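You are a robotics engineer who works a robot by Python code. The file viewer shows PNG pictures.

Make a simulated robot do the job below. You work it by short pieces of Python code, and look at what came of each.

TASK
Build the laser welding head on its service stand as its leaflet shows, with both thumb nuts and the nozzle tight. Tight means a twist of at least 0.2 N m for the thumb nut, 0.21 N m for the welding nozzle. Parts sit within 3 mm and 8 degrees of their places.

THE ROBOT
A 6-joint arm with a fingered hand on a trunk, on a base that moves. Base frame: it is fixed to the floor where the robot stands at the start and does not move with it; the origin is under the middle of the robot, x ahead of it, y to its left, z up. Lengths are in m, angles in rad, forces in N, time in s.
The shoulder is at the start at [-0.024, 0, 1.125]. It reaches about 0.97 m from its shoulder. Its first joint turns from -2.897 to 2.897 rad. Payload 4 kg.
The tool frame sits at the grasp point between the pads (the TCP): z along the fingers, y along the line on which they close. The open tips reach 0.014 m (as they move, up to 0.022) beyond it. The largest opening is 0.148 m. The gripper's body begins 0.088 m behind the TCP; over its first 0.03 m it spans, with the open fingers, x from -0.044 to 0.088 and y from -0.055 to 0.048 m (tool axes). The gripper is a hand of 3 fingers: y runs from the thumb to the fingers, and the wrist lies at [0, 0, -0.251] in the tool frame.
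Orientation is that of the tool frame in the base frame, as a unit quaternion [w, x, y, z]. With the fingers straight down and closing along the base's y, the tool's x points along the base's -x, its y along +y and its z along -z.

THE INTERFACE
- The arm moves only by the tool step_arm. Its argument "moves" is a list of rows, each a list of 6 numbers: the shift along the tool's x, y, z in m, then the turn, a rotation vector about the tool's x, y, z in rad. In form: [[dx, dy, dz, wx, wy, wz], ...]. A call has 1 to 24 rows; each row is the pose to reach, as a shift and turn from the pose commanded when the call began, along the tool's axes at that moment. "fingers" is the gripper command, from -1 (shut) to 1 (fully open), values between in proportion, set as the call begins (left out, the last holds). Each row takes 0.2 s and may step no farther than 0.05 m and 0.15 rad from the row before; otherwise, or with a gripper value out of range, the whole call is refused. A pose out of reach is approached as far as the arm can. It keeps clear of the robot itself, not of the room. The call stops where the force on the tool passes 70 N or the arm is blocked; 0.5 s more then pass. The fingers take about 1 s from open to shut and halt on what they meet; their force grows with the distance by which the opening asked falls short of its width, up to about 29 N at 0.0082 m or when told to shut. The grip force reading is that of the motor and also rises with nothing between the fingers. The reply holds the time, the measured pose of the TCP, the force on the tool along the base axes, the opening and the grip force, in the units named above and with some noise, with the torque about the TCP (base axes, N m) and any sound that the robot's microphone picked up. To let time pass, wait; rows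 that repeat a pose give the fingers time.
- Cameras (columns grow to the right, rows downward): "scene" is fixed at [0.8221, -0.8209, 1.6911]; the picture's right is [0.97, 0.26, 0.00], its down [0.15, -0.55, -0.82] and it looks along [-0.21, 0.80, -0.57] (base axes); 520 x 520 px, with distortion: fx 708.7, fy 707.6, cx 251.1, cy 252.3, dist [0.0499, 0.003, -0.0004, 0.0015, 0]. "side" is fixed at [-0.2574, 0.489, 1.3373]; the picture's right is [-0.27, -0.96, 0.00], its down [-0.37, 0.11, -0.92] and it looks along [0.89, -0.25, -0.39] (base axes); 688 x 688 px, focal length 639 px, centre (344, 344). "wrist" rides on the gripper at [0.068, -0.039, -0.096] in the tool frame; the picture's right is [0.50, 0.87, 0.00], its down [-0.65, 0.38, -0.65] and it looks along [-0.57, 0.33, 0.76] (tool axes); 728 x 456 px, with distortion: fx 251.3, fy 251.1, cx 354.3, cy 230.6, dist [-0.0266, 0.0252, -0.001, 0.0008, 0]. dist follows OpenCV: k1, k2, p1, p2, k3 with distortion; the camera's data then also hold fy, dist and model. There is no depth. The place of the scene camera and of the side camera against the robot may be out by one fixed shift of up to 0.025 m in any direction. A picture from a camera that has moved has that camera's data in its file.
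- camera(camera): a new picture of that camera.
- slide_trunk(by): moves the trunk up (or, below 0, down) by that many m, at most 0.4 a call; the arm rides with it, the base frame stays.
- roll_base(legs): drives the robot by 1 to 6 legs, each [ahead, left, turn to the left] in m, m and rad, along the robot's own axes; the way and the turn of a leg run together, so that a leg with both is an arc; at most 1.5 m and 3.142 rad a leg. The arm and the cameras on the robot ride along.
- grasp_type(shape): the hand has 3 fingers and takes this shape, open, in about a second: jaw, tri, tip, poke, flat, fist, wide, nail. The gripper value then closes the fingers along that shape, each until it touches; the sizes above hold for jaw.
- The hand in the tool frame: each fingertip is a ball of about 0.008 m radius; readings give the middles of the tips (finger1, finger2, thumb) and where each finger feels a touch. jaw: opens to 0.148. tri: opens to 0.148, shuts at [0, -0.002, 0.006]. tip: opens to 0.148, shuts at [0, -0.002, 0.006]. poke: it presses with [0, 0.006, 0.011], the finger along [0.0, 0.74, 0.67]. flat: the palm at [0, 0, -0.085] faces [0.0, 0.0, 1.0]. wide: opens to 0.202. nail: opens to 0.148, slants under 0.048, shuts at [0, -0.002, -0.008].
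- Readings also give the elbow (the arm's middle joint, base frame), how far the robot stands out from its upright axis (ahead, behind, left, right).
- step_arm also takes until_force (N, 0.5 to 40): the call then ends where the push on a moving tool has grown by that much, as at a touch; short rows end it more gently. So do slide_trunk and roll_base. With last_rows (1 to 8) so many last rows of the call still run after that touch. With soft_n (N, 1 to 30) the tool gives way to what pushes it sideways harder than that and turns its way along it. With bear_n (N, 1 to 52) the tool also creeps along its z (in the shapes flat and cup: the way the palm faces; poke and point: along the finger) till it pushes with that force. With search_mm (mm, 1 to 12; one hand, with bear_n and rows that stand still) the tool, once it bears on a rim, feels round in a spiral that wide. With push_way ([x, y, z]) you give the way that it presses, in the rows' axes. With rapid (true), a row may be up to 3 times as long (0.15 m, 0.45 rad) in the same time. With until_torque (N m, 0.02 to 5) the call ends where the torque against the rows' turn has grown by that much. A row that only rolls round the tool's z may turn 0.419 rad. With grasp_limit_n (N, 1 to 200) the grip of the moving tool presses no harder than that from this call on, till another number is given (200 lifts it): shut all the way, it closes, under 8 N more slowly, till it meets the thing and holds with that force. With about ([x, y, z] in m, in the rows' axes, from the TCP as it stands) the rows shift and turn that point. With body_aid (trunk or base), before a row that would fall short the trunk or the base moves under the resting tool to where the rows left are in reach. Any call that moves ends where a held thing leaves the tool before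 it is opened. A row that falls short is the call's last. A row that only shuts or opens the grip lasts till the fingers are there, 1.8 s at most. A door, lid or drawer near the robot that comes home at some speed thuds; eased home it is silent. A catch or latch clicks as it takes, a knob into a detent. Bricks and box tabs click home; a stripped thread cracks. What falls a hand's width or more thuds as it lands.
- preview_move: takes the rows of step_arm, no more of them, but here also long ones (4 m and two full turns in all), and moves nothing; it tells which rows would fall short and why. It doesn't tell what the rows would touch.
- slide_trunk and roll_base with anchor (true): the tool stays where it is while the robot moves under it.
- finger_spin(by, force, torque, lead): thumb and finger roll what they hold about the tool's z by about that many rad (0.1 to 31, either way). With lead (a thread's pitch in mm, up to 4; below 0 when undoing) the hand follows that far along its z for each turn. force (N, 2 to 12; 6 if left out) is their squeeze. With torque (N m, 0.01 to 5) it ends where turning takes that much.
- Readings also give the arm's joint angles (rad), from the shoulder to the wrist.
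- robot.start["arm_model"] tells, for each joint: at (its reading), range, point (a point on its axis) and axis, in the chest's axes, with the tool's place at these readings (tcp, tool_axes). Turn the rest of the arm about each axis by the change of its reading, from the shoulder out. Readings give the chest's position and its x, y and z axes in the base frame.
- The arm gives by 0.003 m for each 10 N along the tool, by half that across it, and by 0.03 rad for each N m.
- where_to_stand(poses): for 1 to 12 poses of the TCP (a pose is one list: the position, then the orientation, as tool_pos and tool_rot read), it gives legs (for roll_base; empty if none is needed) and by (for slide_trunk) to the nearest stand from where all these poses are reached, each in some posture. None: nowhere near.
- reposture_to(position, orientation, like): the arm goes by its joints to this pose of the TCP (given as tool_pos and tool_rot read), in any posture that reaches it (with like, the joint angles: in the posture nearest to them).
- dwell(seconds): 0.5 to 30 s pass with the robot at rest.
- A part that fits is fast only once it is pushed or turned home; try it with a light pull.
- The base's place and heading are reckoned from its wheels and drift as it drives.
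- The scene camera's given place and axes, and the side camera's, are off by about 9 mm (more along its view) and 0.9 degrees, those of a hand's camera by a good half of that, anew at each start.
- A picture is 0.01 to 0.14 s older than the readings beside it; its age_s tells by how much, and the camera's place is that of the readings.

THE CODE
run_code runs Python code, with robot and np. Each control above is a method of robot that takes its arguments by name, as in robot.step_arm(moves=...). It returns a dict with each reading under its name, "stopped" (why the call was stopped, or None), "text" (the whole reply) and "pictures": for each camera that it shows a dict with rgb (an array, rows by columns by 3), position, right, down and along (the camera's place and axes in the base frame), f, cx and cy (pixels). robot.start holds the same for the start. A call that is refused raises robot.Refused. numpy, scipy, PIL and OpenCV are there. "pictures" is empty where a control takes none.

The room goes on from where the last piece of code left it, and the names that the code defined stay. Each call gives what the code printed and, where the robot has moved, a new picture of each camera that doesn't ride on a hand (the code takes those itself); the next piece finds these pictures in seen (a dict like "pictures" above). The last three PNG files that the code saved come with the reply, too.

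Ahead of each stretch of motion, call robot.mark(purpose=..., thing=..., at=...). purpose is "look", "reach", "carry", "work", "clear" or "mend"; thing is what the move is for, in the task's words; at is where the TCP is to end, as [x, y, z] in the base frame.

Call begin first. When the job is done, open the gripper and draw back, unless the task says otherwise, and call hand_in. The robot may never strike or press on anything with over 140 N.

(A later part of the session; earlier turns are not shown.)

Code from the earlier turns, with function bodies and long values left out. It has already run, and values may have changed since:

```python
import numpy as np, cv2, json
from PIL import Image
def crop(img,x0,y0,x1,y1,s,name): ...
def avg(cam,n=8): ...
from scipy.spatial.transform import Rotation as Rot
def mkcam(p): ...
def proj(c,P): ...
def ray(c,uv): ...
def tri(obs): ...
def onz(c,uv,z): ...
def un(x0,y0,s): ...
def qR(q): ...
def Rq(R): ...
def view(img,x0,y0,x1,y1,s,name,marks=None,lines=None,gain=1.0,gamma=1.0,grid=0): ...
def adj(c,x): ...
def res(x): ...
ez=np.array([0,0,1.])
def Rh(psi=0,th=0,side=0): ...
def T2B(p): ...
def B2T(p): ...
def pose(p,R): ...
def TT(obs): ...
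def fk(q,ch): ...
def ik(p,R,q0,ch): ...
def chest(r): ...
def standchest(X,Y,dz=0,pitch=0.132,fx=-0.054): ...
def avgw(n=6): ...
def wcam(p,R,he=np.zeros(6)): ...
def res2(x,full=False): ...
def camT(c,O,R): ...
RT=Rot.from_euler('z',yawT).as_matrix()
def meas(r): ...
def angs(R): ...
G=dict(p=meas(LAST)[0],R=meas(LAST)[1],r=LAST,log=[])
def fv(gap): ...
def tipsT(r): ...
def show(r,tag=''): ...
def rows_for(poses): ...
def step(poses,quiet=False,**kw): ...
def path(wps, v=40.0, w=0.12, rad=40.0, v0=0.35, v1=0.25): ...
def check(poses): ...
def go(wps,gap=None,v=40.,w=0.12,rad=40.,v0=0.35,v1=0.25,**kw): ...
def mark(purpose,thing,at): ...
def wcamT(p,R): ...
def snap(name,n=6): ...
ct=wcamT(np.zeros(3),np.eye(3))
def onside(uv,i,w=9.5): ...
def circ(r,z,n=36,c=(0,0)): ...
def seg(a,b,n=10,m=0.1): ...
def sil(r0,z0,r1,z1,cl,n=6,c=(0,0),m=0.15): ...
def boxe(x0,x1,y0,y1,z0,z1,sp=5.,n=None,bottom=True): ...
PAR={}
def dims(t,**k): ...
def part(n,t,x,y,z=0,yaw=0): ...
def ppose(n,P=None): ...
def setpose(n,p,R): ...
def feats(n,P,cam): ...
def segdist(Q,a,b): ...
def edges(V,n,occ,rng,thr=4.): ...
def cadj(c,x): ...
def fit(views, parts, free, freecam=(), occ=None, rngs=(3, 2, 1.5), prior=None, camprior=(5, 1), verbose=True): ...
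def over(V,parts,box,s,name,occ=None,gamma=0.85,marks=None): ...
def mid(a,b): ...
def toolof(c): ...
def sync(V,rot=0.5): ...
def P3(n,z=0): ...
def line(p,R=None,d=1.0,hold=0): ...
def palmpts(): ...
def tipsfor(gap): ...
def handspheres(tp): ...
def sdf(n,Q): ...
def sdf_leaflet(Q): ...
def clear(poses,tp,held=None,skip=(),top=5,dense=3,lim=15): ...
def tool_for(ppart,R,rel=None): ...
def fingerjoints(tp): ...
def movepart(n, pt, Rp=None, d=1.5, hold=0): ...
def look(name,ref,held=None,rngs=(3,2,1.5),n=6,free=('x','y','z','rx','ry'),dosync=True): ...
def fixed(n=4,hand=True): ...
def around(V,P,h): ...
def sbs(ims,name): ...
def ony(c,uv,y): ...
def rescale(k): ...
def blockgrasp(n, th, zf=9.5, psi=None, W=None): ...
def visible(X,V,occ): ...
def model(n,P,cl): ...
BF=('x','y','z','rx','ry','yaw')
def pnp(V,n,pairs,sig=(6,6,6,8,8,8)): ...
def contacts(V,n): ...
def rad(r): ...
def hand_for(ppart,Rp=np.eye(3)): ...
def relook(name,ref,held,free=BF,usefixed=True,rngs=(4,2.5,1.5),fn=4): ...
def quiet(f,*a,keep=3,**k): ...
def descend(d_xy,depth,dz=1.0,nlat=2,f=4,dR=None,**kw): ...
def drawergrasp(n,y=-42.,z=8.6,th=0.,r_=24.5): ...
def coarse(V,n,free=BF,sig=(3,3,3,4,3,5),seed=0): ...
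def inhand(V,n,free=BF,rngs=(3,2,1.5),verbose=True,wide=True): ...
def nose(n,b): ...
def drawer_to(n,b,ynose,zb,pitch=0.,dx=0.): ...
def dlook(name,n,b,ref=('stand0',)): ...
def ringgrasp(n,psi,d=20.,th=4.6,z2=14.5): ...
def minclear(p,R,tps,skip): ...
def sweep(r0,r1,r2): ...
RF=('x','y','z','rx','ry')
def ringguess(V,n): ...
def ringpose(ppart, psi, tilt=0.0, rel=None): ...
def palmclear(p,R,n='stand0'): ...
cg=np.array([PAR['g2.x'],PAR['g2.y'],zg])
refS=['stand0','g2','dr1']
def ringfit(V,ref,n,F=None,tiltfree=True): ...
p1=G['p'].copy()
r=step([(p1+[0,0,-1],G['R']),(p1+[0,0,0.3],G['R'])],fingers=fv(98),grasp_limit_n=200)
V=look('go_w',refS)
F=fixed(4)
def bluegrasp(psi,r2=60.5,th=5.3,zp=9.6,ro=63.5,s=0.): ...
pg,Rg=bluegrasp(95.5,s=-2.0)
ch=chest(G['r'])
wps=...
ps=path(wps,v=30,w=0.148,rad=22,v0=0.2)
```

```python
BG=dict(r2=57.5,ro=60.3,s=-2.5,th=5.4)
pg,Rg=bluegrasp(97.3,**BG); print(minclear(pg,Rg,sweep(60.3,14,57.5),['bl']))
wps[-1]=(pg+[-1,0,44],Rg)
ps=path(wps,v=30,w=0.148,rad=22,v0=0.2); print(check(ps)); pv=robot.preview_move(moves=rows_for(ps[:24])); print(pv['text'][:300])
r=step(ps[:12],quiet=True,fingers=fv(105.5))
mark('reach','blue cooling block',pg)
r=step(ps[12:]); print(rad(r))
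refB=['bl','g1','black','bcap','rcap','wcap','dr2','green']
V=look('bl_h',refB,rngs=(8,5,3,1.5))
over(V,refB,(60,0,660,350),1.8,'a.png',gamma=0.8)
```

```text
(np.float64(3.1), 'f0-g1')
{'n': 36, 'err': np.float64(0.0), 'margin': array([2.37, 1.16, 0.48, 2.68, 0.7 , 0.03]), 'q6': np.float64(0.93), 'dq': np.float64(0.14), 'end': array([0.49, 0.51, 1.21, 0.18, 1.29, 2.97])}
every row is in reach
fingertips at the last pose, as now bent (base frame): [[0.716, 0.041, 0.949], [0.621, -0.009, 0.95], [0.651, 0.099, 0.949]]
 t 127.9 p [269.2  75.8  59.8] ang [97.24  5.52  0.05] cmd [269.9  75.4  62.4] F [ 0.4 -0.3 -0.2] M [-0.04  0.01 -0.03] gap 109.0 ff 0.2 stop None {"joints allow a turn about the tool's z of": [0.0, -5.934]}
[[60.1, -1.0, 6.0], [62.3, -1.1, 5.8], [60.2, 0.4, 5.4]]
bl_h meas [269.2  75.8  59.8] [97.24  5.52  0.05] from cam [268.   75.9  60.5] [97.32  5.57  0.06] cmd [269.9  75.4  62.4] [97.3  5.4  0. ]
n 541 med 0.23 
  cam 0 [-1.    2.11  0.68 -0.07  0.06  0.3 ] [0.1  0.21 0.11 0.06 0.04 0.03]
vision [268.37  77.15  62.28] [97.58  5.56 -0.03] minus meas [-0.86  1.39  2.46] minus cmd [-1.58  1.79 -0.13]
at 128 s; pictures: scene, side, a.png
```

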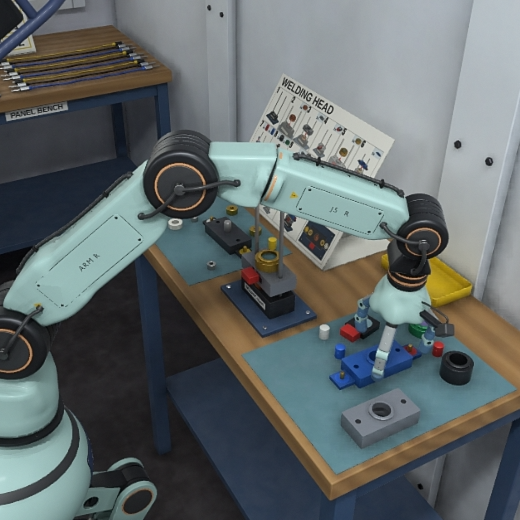

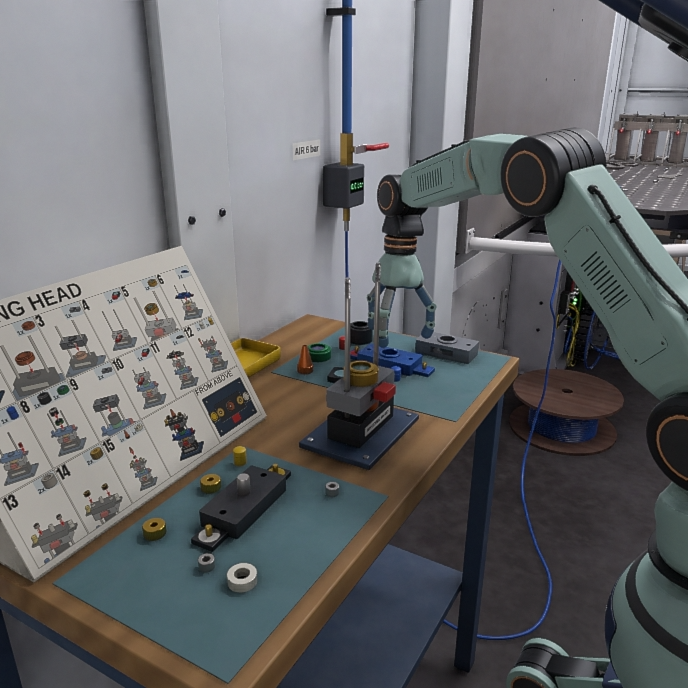

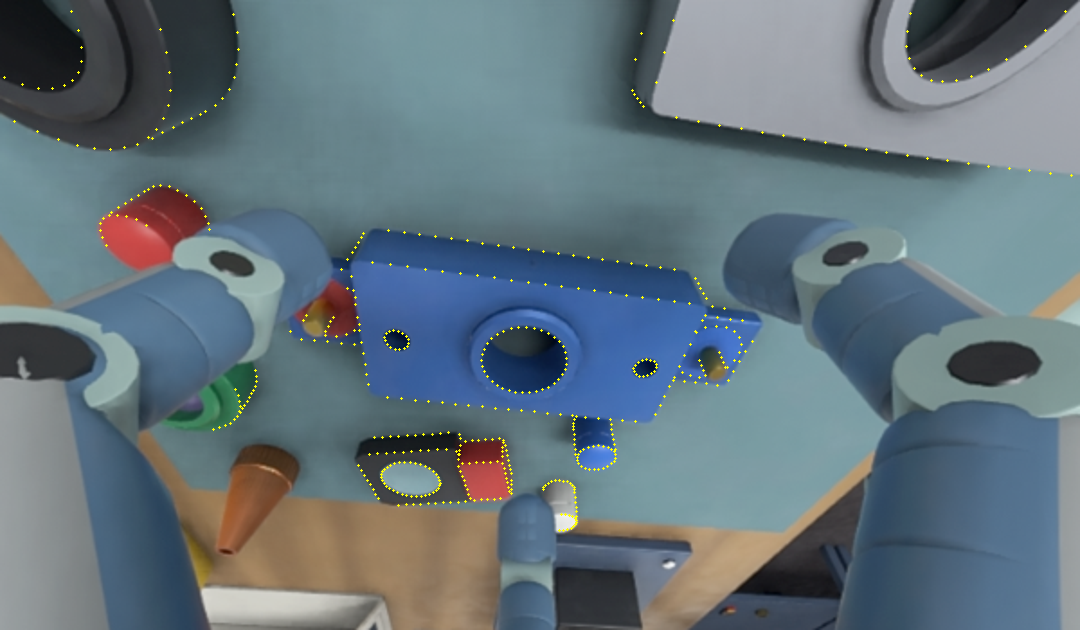

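```python
BG.update(r2=58.5,zp=10.0)
pg,Rg=bluegrasp(97.6,**BG)
ps=path([(pg+[-0.5,0,24],Rg),(pg,Rg)],v=14,rad=10,v1=0.12); print(clear(ps,V['tips'],top=5))
r=step(ps)
V=look('bl_p',refB,rngs=(4,2.5,1.5)); print(pg); contacts(V,'bl')
```

```text
t1-bl 0.4@5; d1-bl 1.0@5; t0-mat 1.9@5; f0-g1 2.2@5; t2-mat 2.6@5
 t 129.4 p [272.1  74.   17.7] ang [97.49  5.4  -0.04] cmd [271.9  75.6  18.8] F [-0.1  0.1  0.4] M [-0.02 -0.02  0.01] gap 109.0 ff 0.0 stop None {"joints allow a turn about the tool's z of": [0.0, -5.934]}
bl_p meas [272.1  74.   17.7] [97.49  5.4  -0.04] from cam [273.3  73.1  17.4] [97.55  5.43 -0.09] cmd [271.9  75.6  18.8] [97.6  5.4 -0. ]
n 450 med 0.26 
  cam 0 [-0.23  0.99  1.4  -0.1  -0.04  0.2 ] [0.06 0.14 0.05 0.05 0.03 0.03]
vision [272.11  75.36  19.66] [97.74  5.38 -0.15] minus meas [0.02 1.4  1.93] minus cmd [ 0.18 -0.26  0.85]
[271.9316  75.614   18.8107]
tips in part [[-46.2, -62.5, 10.9], [-9.0, 36.3, 19.7], [56.2, -47.9, 11.3]] touch []
at 129 s; pictures: scene, side
```

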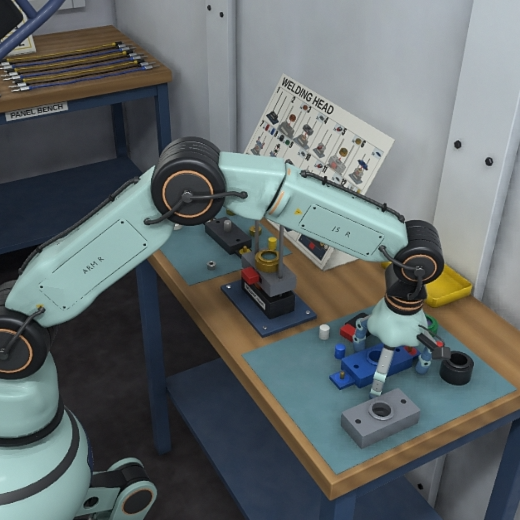

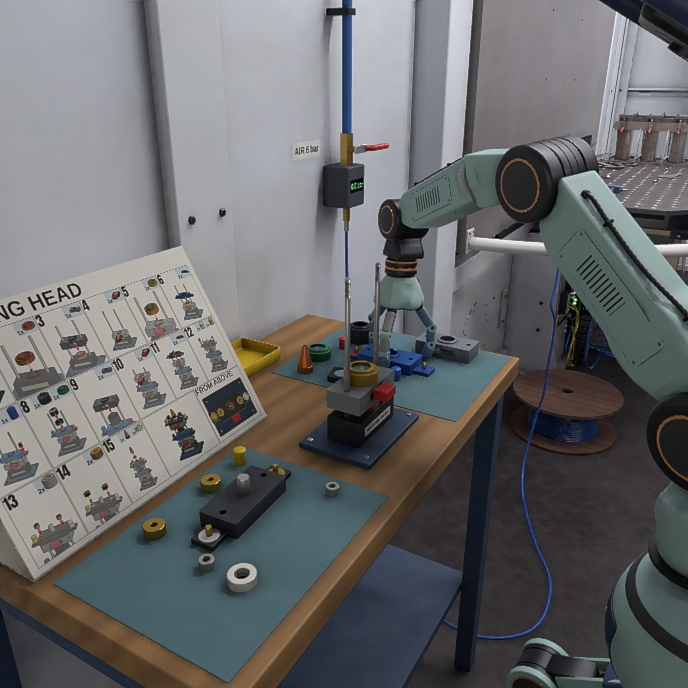

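```python
r=step(line(G['p']+[0,1.2,-0.9],Rh(97.7,5.0),0.6))
r=step([(G['p'],G['R'])]*2,fingers=-1,grasp_limit_n=11); print(rad(r))
G.pop('rel',None); refB2=[n for n in refB if n!='bl']
V=look('bl_g',refB2,rngs=(4,2.5,1.5)); inhand(V,'bl'); contacts(V,'bl')
over(V,['bl'],(120,90,600,330),2.2,'a.png',gamma=0.8,marks=list(proj(ct,V['tips'])))
```

```text
t 130.5 p [274.2  76.4  16.3] ang [97.4   4.7  -0.11] cmd [272.1  76.6  18.8] F [-0.4 -0.1  0.6] M [-0.08 -0.06 -0.07] gap 109.0 ff 0.0 stop None {'touch': [[0.0564, 0.0292, 0.0159], [-0.0458, 0.0286, 0.0061], None], "joints allow a turn about the tool's z of": [0.0, -5.934]}
 t 135.8 p [273.2  75.9  15.5] ang [97.4   4.83 -0.01] cmd [272.1  76.6  18.8] F [-0.3 -0.4 -0.7] M [-0.04  0.06 -0.01] gap 62.9 ff 11.1 stop None {'mean force': [-0.3, -0.07, 0.16], 'touch': [[0.0046, 0.0009, 0.0055], [-0.0456, 0.0253, 0.0058], None], "joints allow a turn about the tool's z of": [0.0, -5.934]}
[[8.0, -7.1, 2.6], [56.9, 0.8, 6.3], [41.9, -0.5, 4.0]]
bl_g meas [273.2  75.9  15.5] [97.4   4.83 -0.01] from cam [273.5  75.9  15.3] [97.4   4.81 -0.04] cmd [272.1  76.6  18.8] [97.7  5.  -0. ]
n 242 med 0.26 
  cam 0 [ 0.71  1.6  -0.36 -0.09 -0.12  0.2 ] [0.06 0.16 0.05 0.06 0.03 0.03]
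vision [273.52  77.51  16.92] [97.7   4.77 -0.12] minus meas [0.33 1.56 1.4 ] minus cmd [ 1.41  0.95 -1.84]
score 0.82 n 126 med 0.24 bl.x=248.60(0.22) bl.y=78.75(0.07) bl.z=0.61(0.14) bl.rx=-0.25(0.18) bl.ry=-0.64(0.19) bl.yaw=94.55(0.22)
in hand (right,fwd,along) [ 4.61 23.09 18.29] lean fwd 5.37 side 0.21 yaw -3.15
tips in part [[-6.2, -34.9, 12.5], [-5.7, 32.3, 15.1], [34.3, -42.9, 10.3]] touch [[-6.2, -28.1, 10.2], [-5.3, 27.5, 15.1], None]
at 137 s; pictures: scene, side, a.png
```

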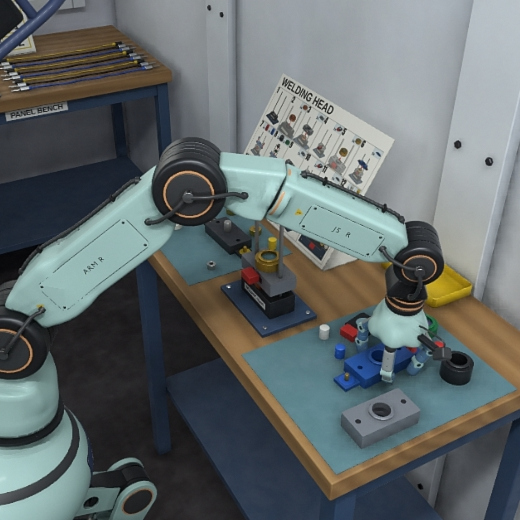

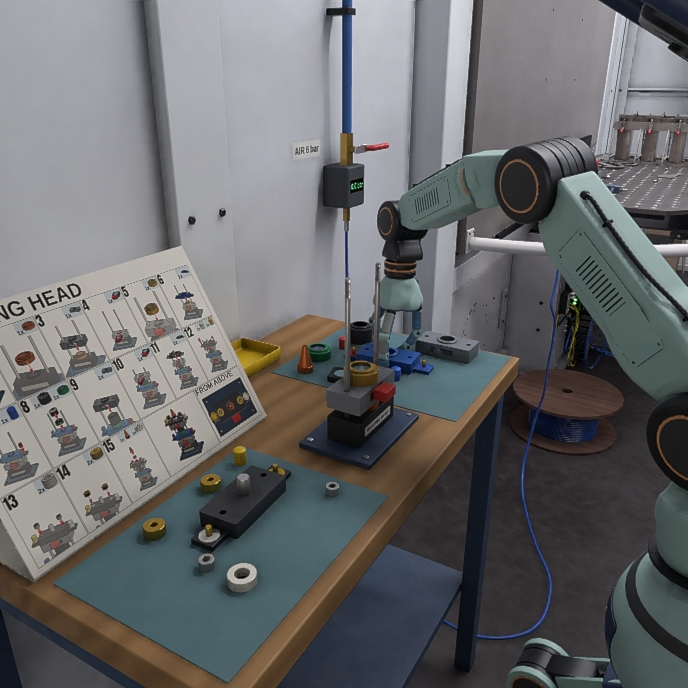

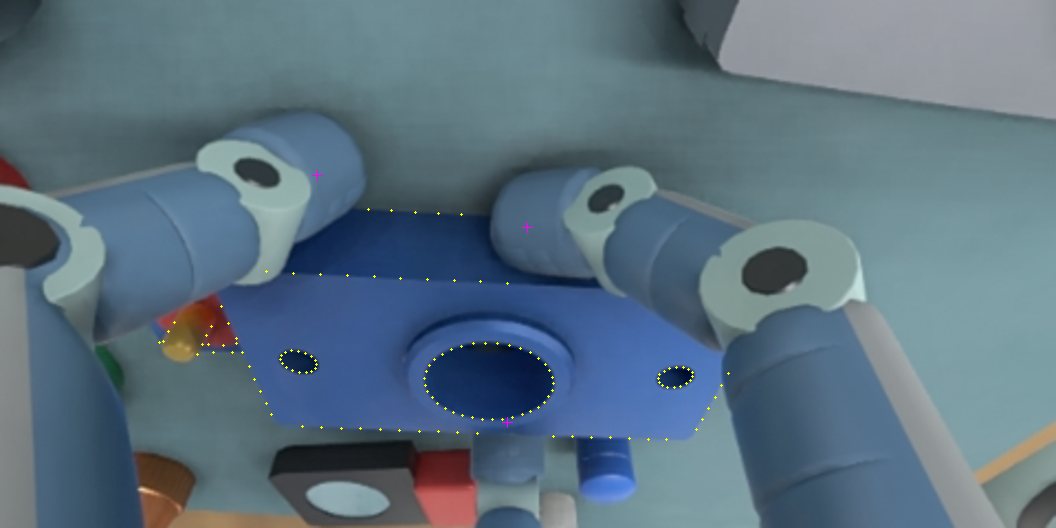

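```python
mark('mend','blue cooling block',G['p']+[0,0,2])
p0=G['p'].copy()
r=step([(p0,G['R']),(p0,G['R']),(p0+[0,0,1.0],G['R']),(p0+[0,0,1.8],G['R'])],fingers=fv(70)); print(rad(r))
G.pop('rel',None); PAR.update({'bl.z':0.,'bl.rx':0.,'bl.ry':0.})
V=look('bl_g2',refB2,rngs=(4,2.5,1.5)); inhand(V,'bl',free=('x','y','yaw')); contacts(V,'bl')
```

```text
t 139.4 p [273.7  75.3  16.8] ang [97.55  4.6   0.13] cmd [273.5  77.5  18.7] F [ 1.4 -1.2 -2.1] M [-0.01 -0.1  -0.07] gap 65.7 ff 1.9 stop None {'touch': [[0.0244, 0.0163, 0.0049], [-0.0372, 0.0222, 0.006], [-0.0064, -0.0348, 0.0043]], "joints allow a turn about the tool's z of": [0.0, -5.934]}
[[32.5, -3.4, 4.5], [49.7, 0.3, 6.1], [38.3, -0.7, 4.3]]
bl_g2 meas [273.7  75.3  16.8] [97.55  4.6   0.13] from cam [273.7  74.2  15.7] [97.47  4.62 -0.04] cmd [273.5  77.5  18.7] [97.6   4.83 -0.07]
n 248 med 0.27 
  cam 0 [-0.46  1.29  0.11 -0.09 -0.1   0.2 ] [0.06 0.16 0.05 0.06 0.03 0.03]
vision [273.32  77.29  17.73] [97.73  4.59 -0.1 ] minus meas [-0.38  1.97  0.9 ] minus cmd [-0.2  -0.22 -0.99]
score 0.81 n 139 med 0.22 bl.x=256.40(0.06) bl.y=79.19(0.07) bl.yaw=97.82(0.10)
in hand (right,fwd,along) [ 4.19 15.04 18.99] lean fwd 4.59 side -0.10 yaw 0.09
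tips in part [[-30.6, -35.2, 11.8], [-3.8, 33.5, 15.6], [29.3, -34.7, 11.9]] touch [[-30.5, -29.0, 11.8], [-4.8, 27.2, 15.2], [29.1, -28.0, 12.4]]
at 139 s; pictures: scene, side
```

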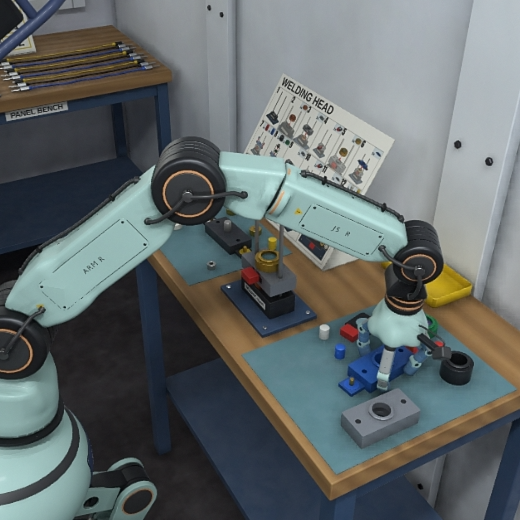

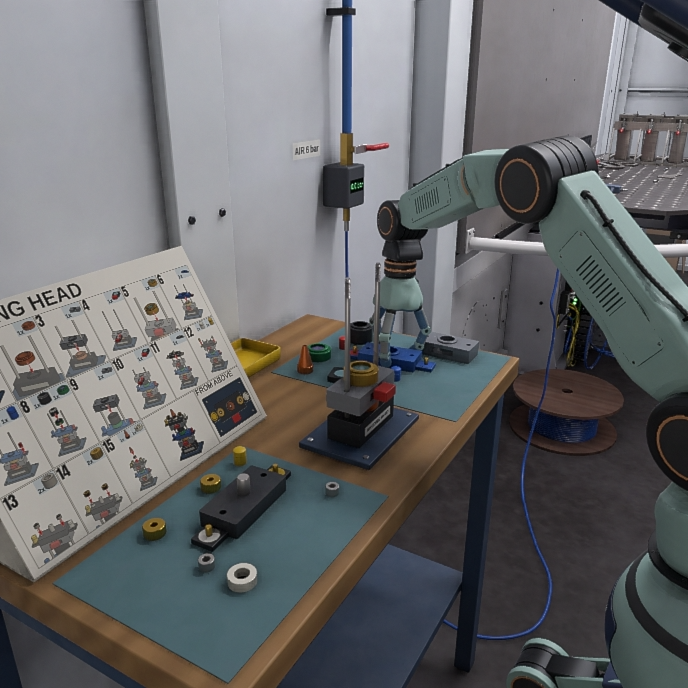

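```python
G.pop('rel',None); Yh=Rot.from_euler('z',97.8,degrees=True).as_matrix(); p0=G['p'].copy(); R=Rh(97.8,4.2)
r=step(line(p0+Yh@[0,13,0.3],R,3.3),quiet=True)
r=step(line(p0+Yh@[3.8,3.5,1.2],R,2.6),fingers=fv(108)); print(rad(r))
PAR['bl.x']-=12*0.99; PAR['bl.y']-=12*0.136
V=look('bl_g3',refB2,rngs=(4,2.5,1.5)); inhand(V,'bl',free=('x','y','yaw')); contacts(V,'bl'); G.pop('rel')
print(minclear(G['p'],G['R'],sweep(61.5,14,58),['bl']))
```

```text
t 141.9 p [268.1  80.1  19.5] ang [98.06  4.61  0.15] cmd [269.3  80.6  18.9] F [-0.6 -0.5  0.3] M [-0.01  0.01  0.04] gap 106.2 ff 0.0 stop None {"joints allow a turn about the tool's z of": [0.0, -5.934]}
[[61.4, 0.2, 6.4], [62.0, 0.8, 6.0], [61.9, 0.4, 5.6]]
bl_g3 meas [268.1  80.1  19.5] [98.06  4.61  0.15] from cam [269.1  79.2  19.2] [98.01  4.68 -0.05] cmd [269.3  80.6  18.9] [97.8  4.2  0. ]
n 247 med 0.25 
  cam 0 [-0.52  1.77  1.54 -0.13  0.11  0.29] [0.06 0.16 0.06 0.06 0.03 0.02]
vision [268.41  81.42  20.81] [98.24  4.62 -0.08] minus meas [0.36 1.29 1.29] minus cmd [-0.93  0.84  1.88]
score 0.81 n 211 med 0.25 bl.x=243.74(0.05) bl.y=77.35(0.06) bl.yaw=97.53(0.07)
in hand (right,fwd,along) [-0.46 23.24 22.76] lean fwd 4.62 side -0.08 yaw -0.71
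tips in part [[-52.1, -55.6, 12.0], [0.8, 37.3, 19.8], [54.6, -55.1, 12.6]] touch []
(np.float64(5.8), 'f0-g1')
at 142 s; pictures: scene, side
```

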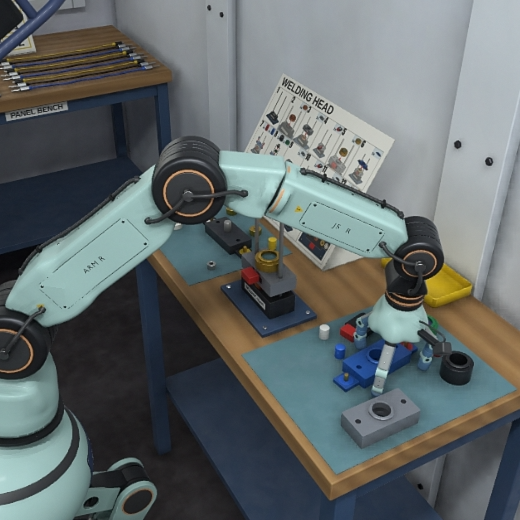

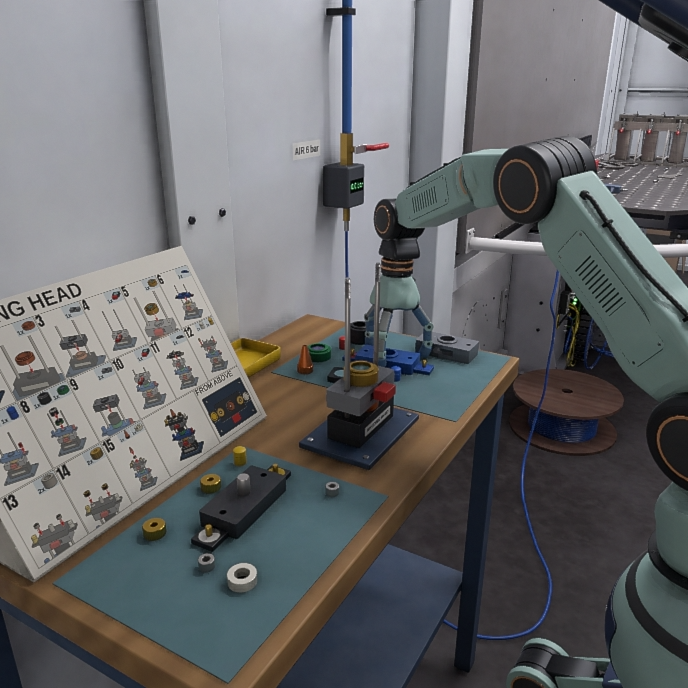

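```python
r=step(line(G['p']+Yh@[0,-1.3,-0.8],G['R'],0.8),quiet=True)
V=quiet(look,'bl_g4',refB2+['bl'],keep=1); contacts(V,'bl')
```

```text
vision [269.13  80.91  20.74] [98.25  4.58 -0.09] minus meas [-0.79  3.16  1.22] minus cmd [-0.57 -0.69  0.73]
tips in part [[-52.7, -56.2, 12.0], [0.2, 36.7, 19.7], [54.0, -55.7, 12.6]] touch []
at 143 s; pictures: scene, side
```

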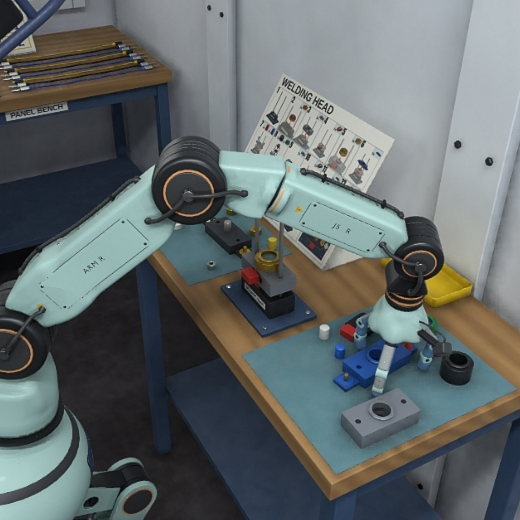

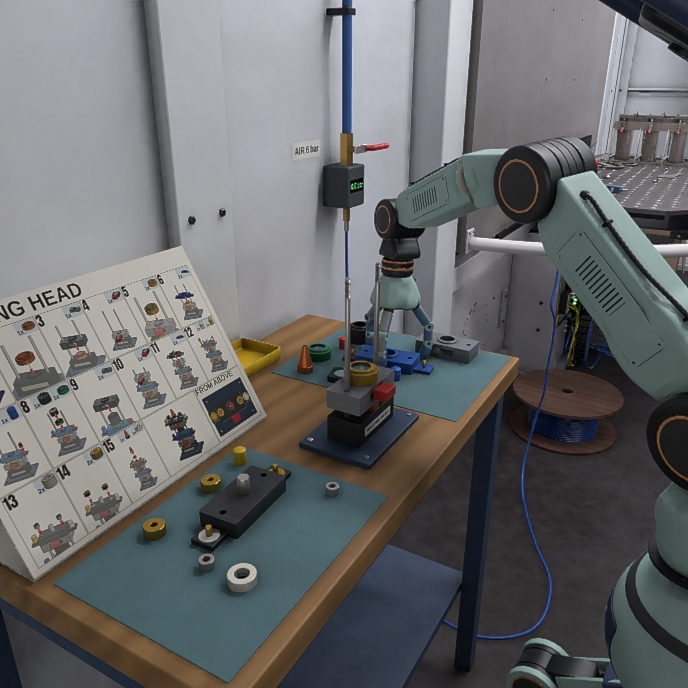

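```python
r=step(line(G['p']+[0,0,-0.7],G['R'],0.8,hold=1),quiet=True)
V=quiet(look,'bl_g5',refB2+['bl'],keep=1); contacts(V,'bl')
tz=(V['tips']@G['R'].T+G['p'])[:,2]
if tz[[0,2]].min()>9.8 and tz[1]<19.0:
    r=step([(G['p'],G['R'])]*2,fingers=-1,grasp_limit_n=12); print(rad(r))
    V=quiet(look,'bl_g6',refB2,keep=1); inhand(V,'bl'); contacts(V,'bl')
    over(V,['bl'],(120,90,600,330),2,'a.png',gamma=0.8,marks=list(proj(ct,V['tips'])))
```

```text
vision [269.98  81.69  19.54] [98.24  4.62 -0.1 ] minus meas [-0.83  1.17  0.52] minus cmd [ 0.85  0.78 -0.5 ]
tips in part [[-52.1, -57.2, 10.8], [0.9, 35.7, 18.6], [54.6, -56.6, 11.3]] touch []
 t 148.4 p [270.4  80.2  18.9] ang [97.9   4.49  0.04] cmd [270.   81.7  19.5] F [-0.8 -1.1  0. ] M [ 0.04 -0.03 -0.03] gap 54.6 ff 11.5 stop None {'mean force': [-0.31, -0.3, -0.22], 'touch': [[0.006, -0.0013, 0.0042], [-0.0441, 0.0223, 0.0067], None], "joints allow a turn about the tool's z of": [0.0, -5.934]}
[[7.8, -11.4, 3.7], [54.2, 2.5, 6.1], [33.6, -0.3, 3.8]]
vision [269.56  81.36  19.53] [98.18  4.54 -0.13] minus meas [-0.82  1.13  0.61] minus cmd [-0.42 -0.33 -0.01]
score 0.84 n 110 med 0.25 bl.x=246.30(0.27) bl.y=84.45(0.08) bl.z=0.22(0.19) bl.rx=-0.14(0.17) bl.ry=0.15(0.24) bl.yaw=104.06(0.20)
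in hand (right,fwd,along) [ 6.41 20.99 21.03] lean fwd 4.37 side -0.01 yaw 5.86
tips in part [[-11.1, -35.1, 14.6], [-0.6, 32.2, 17.4], [18.8, -40.9, 14.3]] touch [[-11.1, -27.0, 14.7], [-0.9, 27.4, 16.4], None]
at 150 s; pictures: scene, side, a.png
```

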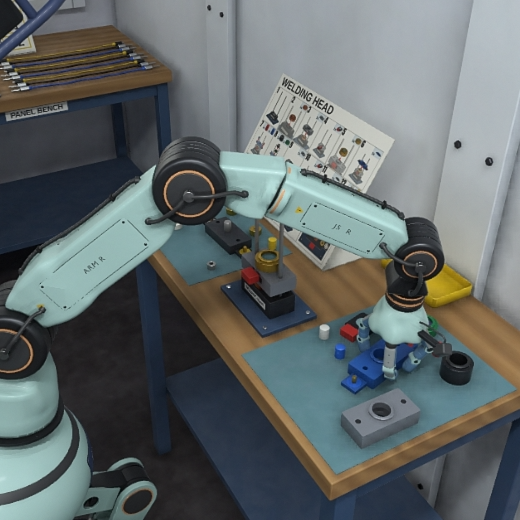

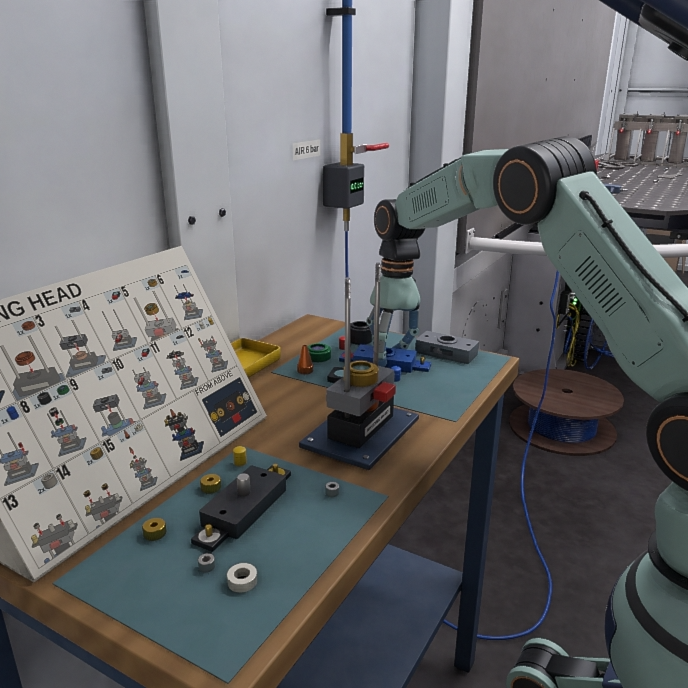

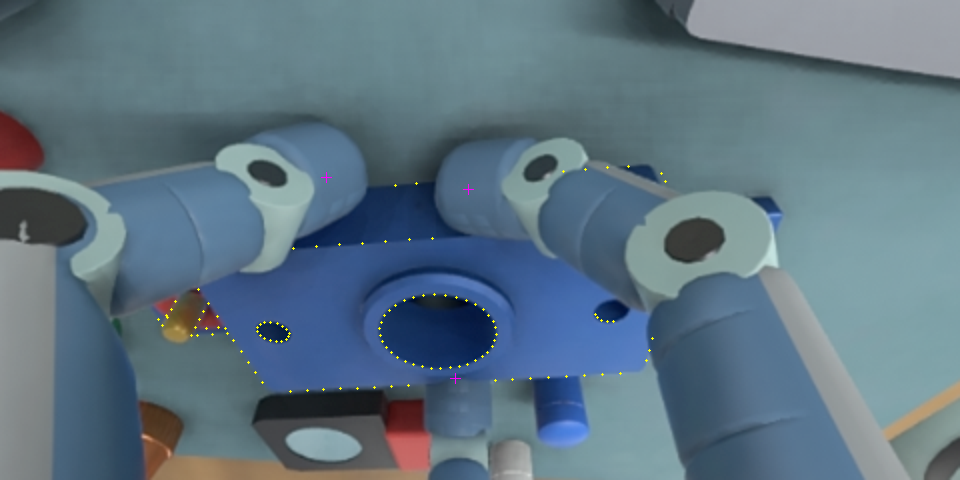

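```python
G.pop('rel',None); PAR.update({'bl.z':0.,'bl.rx':0.,'bl.ry':0.})
r=step([(G['p'],G['R'])]*2,fingers=fv(100),quiet=True); print(rad(r))
V=quiet(look,'bl_g7',refB2,keep=1); inhand(V,'bl',free=('x','y','yaw')); G.pop('rel')
pg,Rg=bluegrasp(PAR['bl.yaw'],r2=48.5,ro=50.5,th=7.3,zp=9.8,s=0); print(pg,clear([(pg,Rg)],88,top=4))
r=step(line(pg,Rg,2.5,hold=1),fingers=fv(88)); print(rad(r))
V=quiet(look,'bl_g8',refB2+['bl'],keep=1); contacts(V,'bl')
```

```text
[[58.8, 0.5, 5.0], [58.3, 0.8, 6.2], [58.4, 0.5, 5.7]]
vision [269.49  81.63  19.7 ] [98.25  4.64 -0.14] minus meas [-0.82  1.2   0.58] minus cmd [-0.07  0.27  0.17]
score 0.81 n 206 med 0.22 bl.x=247.98(0.05) bl.y=83.73(0.06) bl.yaw=104.00(0.07)
in hand (right,fwd,along) [ 5.21 19.32 21.32] lean fwd 4.64 side -0.14 yaw 5.73
[262.7995  87.4237  18.9597] t1-bl 0.6@0; t2-mat 1.7@0; t0-mat 1.7@0; d1-bl 2.5@0
 t 154.8 p [262.8  84.5  16.6] ang [103.73   7.11   0.34] cmd [262.8  87.4  19. ] F [-0.2 -0.5  0.6] M [-0.02 -0.02  0.01] gap 87.2 ff 0.2 stop None {'touch': [[0.0474, 0.022, 0.0146], None, None], "joints allow a turn about the tool's z of": [0.0, -5.76]}
[[50.1, 1.1, 5.7], [52.5, 0.6, 6.2], [51.7, 0.1, 6.1]]
vision [262.23  86.23  18.87] [103.96   7.13   0.19] minus meas [-0.6   1.71  2.25] minus cmd [-0.57 -1.2  -0.09]
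tips in part [[-44.9, -37.6, 10.1], [-0.3, 38.4, 19.2], [43.7, -39.4, 9.7]] touch [[-43.7, -42.4, 0.5], None, None]
at 155 s; pictures: scene, side
```

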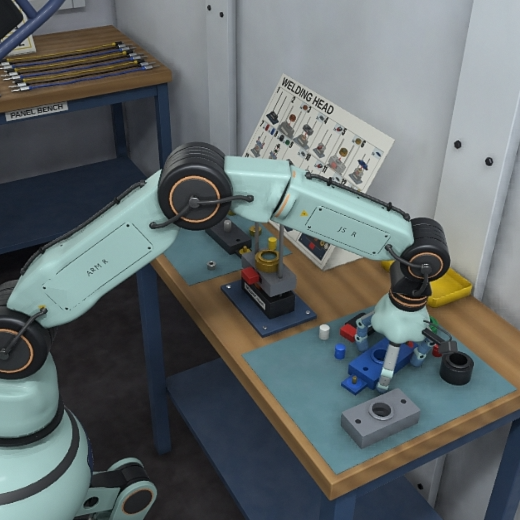

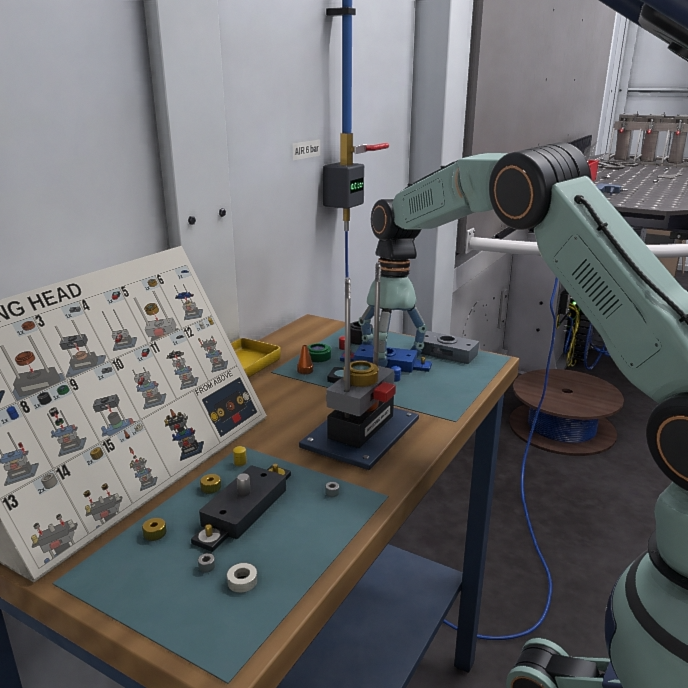

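```python
r=step([(G['p']+[0,0,0.2],G['R'])]*3,fingers=-1,grasp_limit_n=7); print(rad(r))
r=step([(G['p'],G['R'])]*8,grasp_limit_n=12); print(rad(r))
V=quiet(look,'bl_g9',refB2,keep=1); inhand(V,'bl'); contacts(V,'bl')
over(V,['bl'],(120,90,600,330),2,'a.png',gamma=0.8,marks=list(proj(ct,V['tips'])))
```

```text
t 156.5 p [265.9  85.5  18. ] ang [103.73   7.11   0.34] cmd [262.2  86.2  19.1] F [2.5 0.2 0.1] M [ 0.01 -0.04  0.  ] gap 66.0 ff 0.0 stop None {'mean force': [1.58, -1.36, 0.2], 'touch': [[0.0268, 0.0204, 0.0068], [-0.0377, 0.021, 0.0052], [-0.0058, -0.0364, 0.0071]], "joints allow a turn about the tool's z of": [0.0, -5.76]}
[[36.4, -1.5, 7.2], [50.5, 0.5, 6.0], [40.6, 0.0, 6.0]]
 t 158.2 p [265.5  85.7  17.7] ang [103.73   7.11   0.22] cmd [262.2  86.2  19.1] F [ 1.4 -0.7 -1.4] M [-0.01 -0.06 -0.02] gap 55.0 ff 12.3 stop None {'mean force': [1.04, -1.54, 0.25], 'touch': [[0.0169, 0.0081, 0.0073], [-0.0393, 0.022, 0.005], [-0.0035, -0.0264, 0.0046]], "joints allow a turn about the tool's z of": [0.0, -5.76]}
[[20.3, -6.6, 3.9], [51.5, 0.0, 6.7], [28.5, 0.7, 4.3]]
vision [263.2   87.01  18.85] [103.85   6.97   0.17] minus meas [-2.31  1.33  1.12] minus cmd [ 0.97  0.79 -0.23]
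score 0.91 n 115 med 0.19 bl.x=244.05(0.22) bl.y=84.43(0.08) bl.z=0.27(0.14) bl.rx=-0.31(0.17) bl.ry=0.09(0.20) bl.yaw=104.40(0.23)
in hand (right,fwd,along) [ 2.02 16.82 20.78] lean fwd 6.81 side 0.45 yaw 0.50
tips in part [[-16.7, -34.3, 12.8], [-1.8, 32.8, 18.1], [21.9, -33.6, 12.8]] touch [[-17.8, -28.6, 10.0], [-1.3, 26.2, 19.0], [22.2, -28.9, 13.0]]
at 158 s; pictures: scene, side, a.png
```

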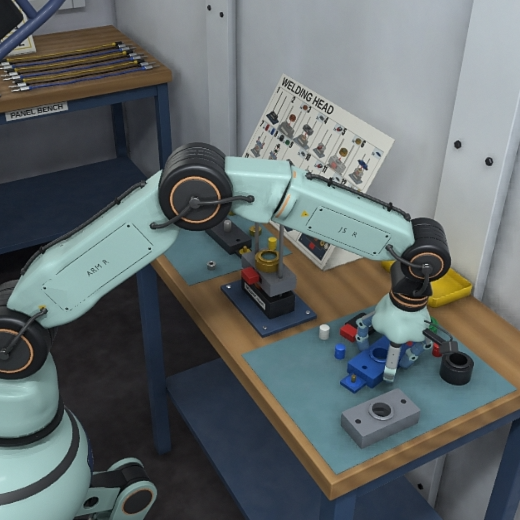

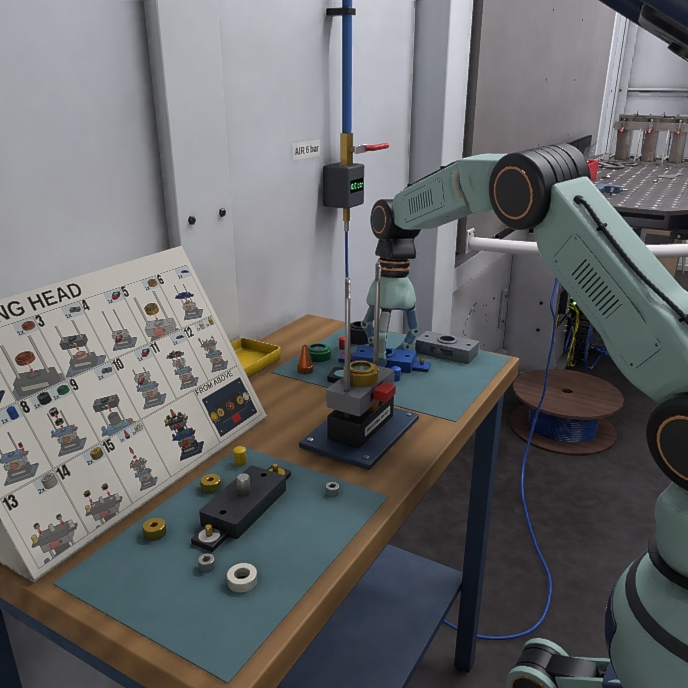

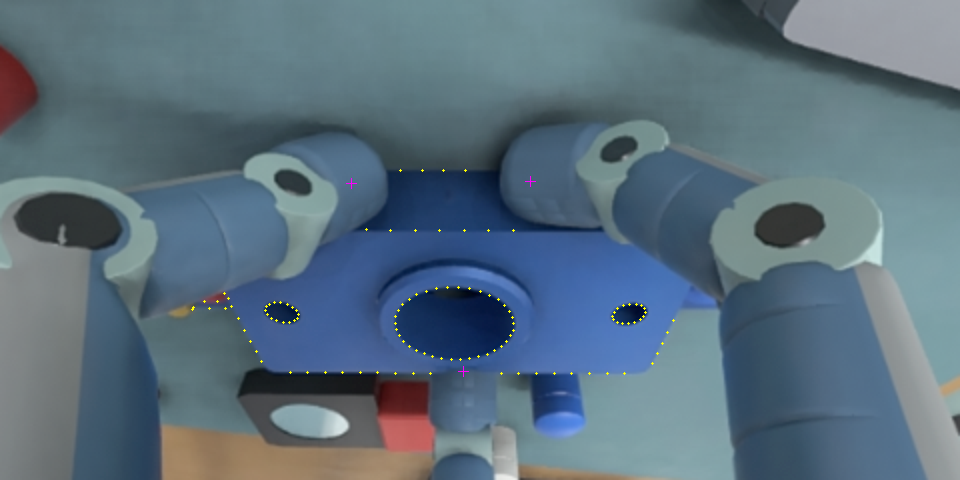

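```python
r=robot.dwell(seconds=1.5); G['r']=r; print(rad(r),r['finger_gap'])
mark('carry','blue cooling block',(0,-19,127))
r=step(line(G['p']+[0,0,12],None,3,hold=2)); print(rad(r))
V=quiet(look,'bl_l',refB2,'bl',free=BF,keep=3); contacts(V,'bl')
zb=PAR['gold.z']+PAR['gold.h']
for tilt in (0,1,2,3): print(tilt,palmclear(*hand_for((0,0,zb),Rot.from_euler('x',tilt,degrees=True).as_matrix())),end='; ')
```

```text
[[20.3, -6.6, 3.9], [51.5, 0.0, 6.7], [28.5, 0.7, 4.3]] 0.055
 t 161.0 p [262.2  86.1  29.4] ang [103.73   7.11   0.22] cmd [263.2  87.   30.8] F [ 0.2 -0.2 -3.2] M [ 0.   -0.04 -0.02] gap 54.7 ff 12.2 stop None {'mean force': [-0.21, 0.24, -3.29], 'touch': [[0.0159, 0.0079, 0.0064], [-0.0413, 0.0219, 0.0054], [-0.0046, -0.0256, 0.0052]], "joints allow a turn about the tool's z of": [0.0, -5.76]}
[[20.3, -6.6, 3.9], [51.5, 0.0, 6.7], [28.5, 0.7, 4.3]]
score 0.89 n 115 med 0.21 bl.x=242.73(0.23) bl.y=84.61(0.09) bl.z=12.33(0.15) bl.rx=-0.68(0.17) bl.ry=0.24(0.21) bl.yaw=104.40(0.23)
in hand (right,fwd,along) [ 2.   16.91 21.03] lean fwd 6.66 side 0.70 yaw 0.39
vision [262.02  87.3   31.12] [103.94   7.06   0.1 ] minus meas [-0.16  1.17  1.69] minus cmd [-1.19  0.29  0.27]
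tips in part [[-16.7, -34.4, 13.0], [-1.9, 32.7, 18.2], [21.9, -33.7, 13.2]] touch [[-17.2, -28.1, 11.2], [-0.3, 27.8, 19.0], [22.1, -27.6, 13.0]]
0 -1.5; 1 0.0; 2 1.6; 3 3.1;
at 161 s; pictures: scene, side
```

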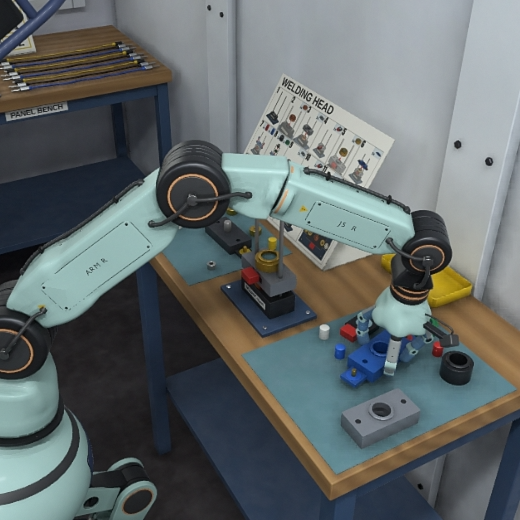

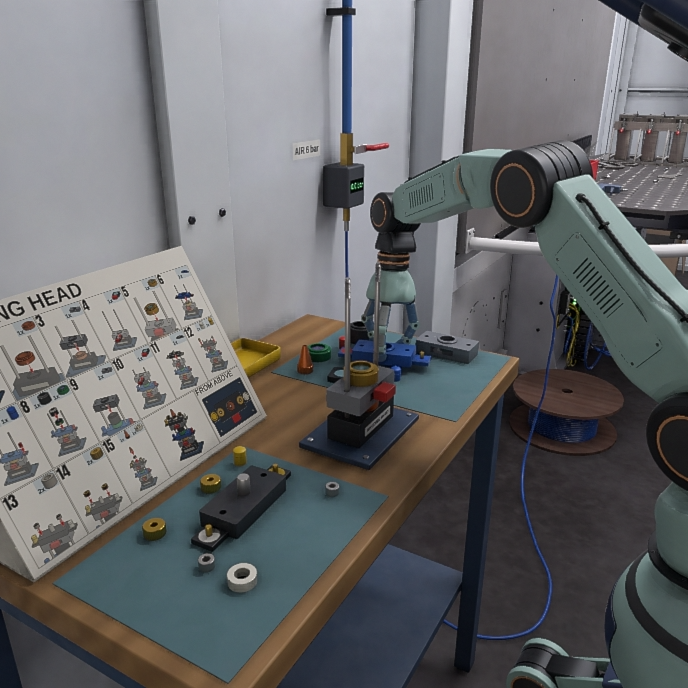

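```python
import inspect
names=['Rh','angs','fv','mark','step','line','path','go','check','rows_for','descend','movepart','hand_for','ringpose','tool_for','palmclear','clear','minclear','sweep','tipsfor','snap','look','relook','ringfit','dlook','inhand','pnp','contacts','fit','fixed','over','around','sbs','view','quiet','sync','toolof','ik','fk','blockgrasp','bluegrasp','ringgrasp','drawergrasp','drawer_to','nose','ppose','setpose','show','rad']
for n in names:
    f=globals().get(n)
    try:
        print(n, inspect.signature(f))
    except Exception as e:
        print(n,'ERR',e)
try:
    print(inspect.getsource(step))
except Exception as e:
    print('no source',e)
print(G['p'],angs(G['R']))
print({k:v for k,v in G.items() if k not in('r','F','p','R')}.keys())
print(G['rel'])
print(G['r'].keys())
for k,v in PAR.items(): print(k,{a:(round(b,2) if isinstance(b,float) else b) for a,b in v.items()})
```

```text
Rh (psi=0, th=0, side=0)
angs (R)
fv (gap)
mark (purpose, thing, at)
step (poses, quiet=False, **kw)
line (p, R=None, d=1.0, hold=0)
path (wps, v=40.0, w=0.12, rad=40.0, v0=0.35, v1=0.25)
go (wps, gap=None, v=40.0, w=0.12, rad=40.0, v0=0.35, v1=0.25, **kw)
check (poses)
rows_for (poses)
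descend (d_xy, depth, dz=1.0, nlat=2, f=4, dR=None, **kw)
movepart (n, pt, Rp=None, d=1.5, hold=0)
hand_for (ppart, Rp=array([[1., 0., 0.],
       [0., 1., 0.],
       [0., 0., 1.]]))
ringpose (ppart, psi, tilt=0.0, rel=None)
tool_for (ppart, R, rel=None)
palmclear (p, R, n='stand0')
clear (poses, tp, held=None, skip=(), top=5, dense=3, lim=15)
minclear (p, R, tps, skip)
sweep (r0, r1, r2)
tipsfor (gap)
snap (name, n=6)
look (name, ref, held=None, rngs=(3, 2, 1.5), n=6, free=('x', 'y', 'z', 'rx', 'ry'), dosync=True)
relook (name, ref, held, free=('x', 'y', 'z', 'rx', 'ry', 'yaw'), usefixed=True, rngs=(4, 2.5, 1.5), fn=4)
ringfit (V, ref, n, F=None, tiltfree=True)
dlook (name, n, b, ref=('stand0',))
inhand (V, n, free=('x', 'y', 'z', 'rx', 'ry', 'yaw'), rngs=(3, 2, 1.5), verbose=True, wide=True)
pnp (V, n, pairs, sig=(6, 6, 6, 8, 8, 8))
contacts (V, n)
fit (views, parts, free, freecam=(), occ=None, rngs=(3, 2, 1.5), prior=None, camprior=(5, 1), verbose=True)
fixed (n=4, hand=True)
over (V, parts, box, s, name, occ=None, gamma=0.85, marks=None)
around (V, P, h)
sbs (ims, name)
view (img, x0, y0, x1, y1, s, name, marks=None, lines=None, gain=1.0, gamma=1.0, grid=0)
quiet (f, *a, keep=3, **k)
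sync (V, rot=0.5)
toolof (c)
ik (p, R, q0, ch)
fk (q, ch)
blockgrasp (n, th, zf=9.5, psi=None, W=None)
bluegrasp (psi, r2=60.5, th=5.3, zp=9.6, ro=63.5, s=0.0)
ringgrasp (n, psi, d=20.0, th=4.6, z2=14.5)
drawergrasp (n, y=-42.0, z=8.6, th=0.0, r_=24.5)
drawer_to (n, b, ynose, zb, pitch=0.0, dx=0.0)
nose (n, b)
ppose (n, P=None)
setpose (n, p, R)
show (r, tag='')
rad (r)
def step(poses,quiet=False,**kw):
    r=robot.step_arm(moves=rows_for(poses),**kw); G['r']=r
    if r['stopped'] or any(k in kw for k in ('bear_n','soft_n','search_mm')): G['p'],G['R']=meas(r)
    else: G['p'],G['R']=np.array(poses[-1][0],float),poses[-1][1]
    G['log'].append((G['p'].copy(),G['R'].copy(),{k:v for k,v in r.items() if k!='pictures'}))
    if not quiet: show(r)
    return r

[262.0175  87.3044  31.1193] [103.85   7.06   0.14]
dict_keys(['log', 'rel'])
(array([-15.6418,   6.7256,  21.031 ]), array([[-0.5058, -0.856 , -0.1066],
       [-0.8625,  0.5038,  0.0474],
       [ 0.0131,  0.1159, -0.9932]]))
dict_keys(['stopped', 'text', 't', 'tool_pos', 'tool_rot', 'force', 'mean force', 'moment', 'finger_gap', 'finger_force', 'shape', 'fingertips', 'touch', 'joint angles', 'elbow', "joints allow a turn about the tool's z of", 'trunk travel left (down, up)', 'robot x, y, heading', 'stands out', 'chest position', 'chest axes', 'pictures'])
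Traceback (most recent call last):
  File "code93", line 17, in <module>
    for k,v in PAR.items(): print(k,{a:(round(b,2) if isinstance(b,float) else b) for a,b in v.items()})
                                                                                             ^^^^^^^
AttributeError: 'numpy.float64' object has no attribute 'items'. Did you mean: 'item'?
at 161 s; pictures: none, as the robot has not moved
```

```python
F=fixed(2)
Image.fromarray(F[0]['img'].astype(np.uint8)).resize((1040,1040),Image.BICUBIC).save('a.png')
Image.fromarray(F[1]['img'].astype(np.uint8)).resize((1032,1032),Image.BICUBIC).save('b.png')
```

```text
at 161 s; pictures: a.png, b.png
```

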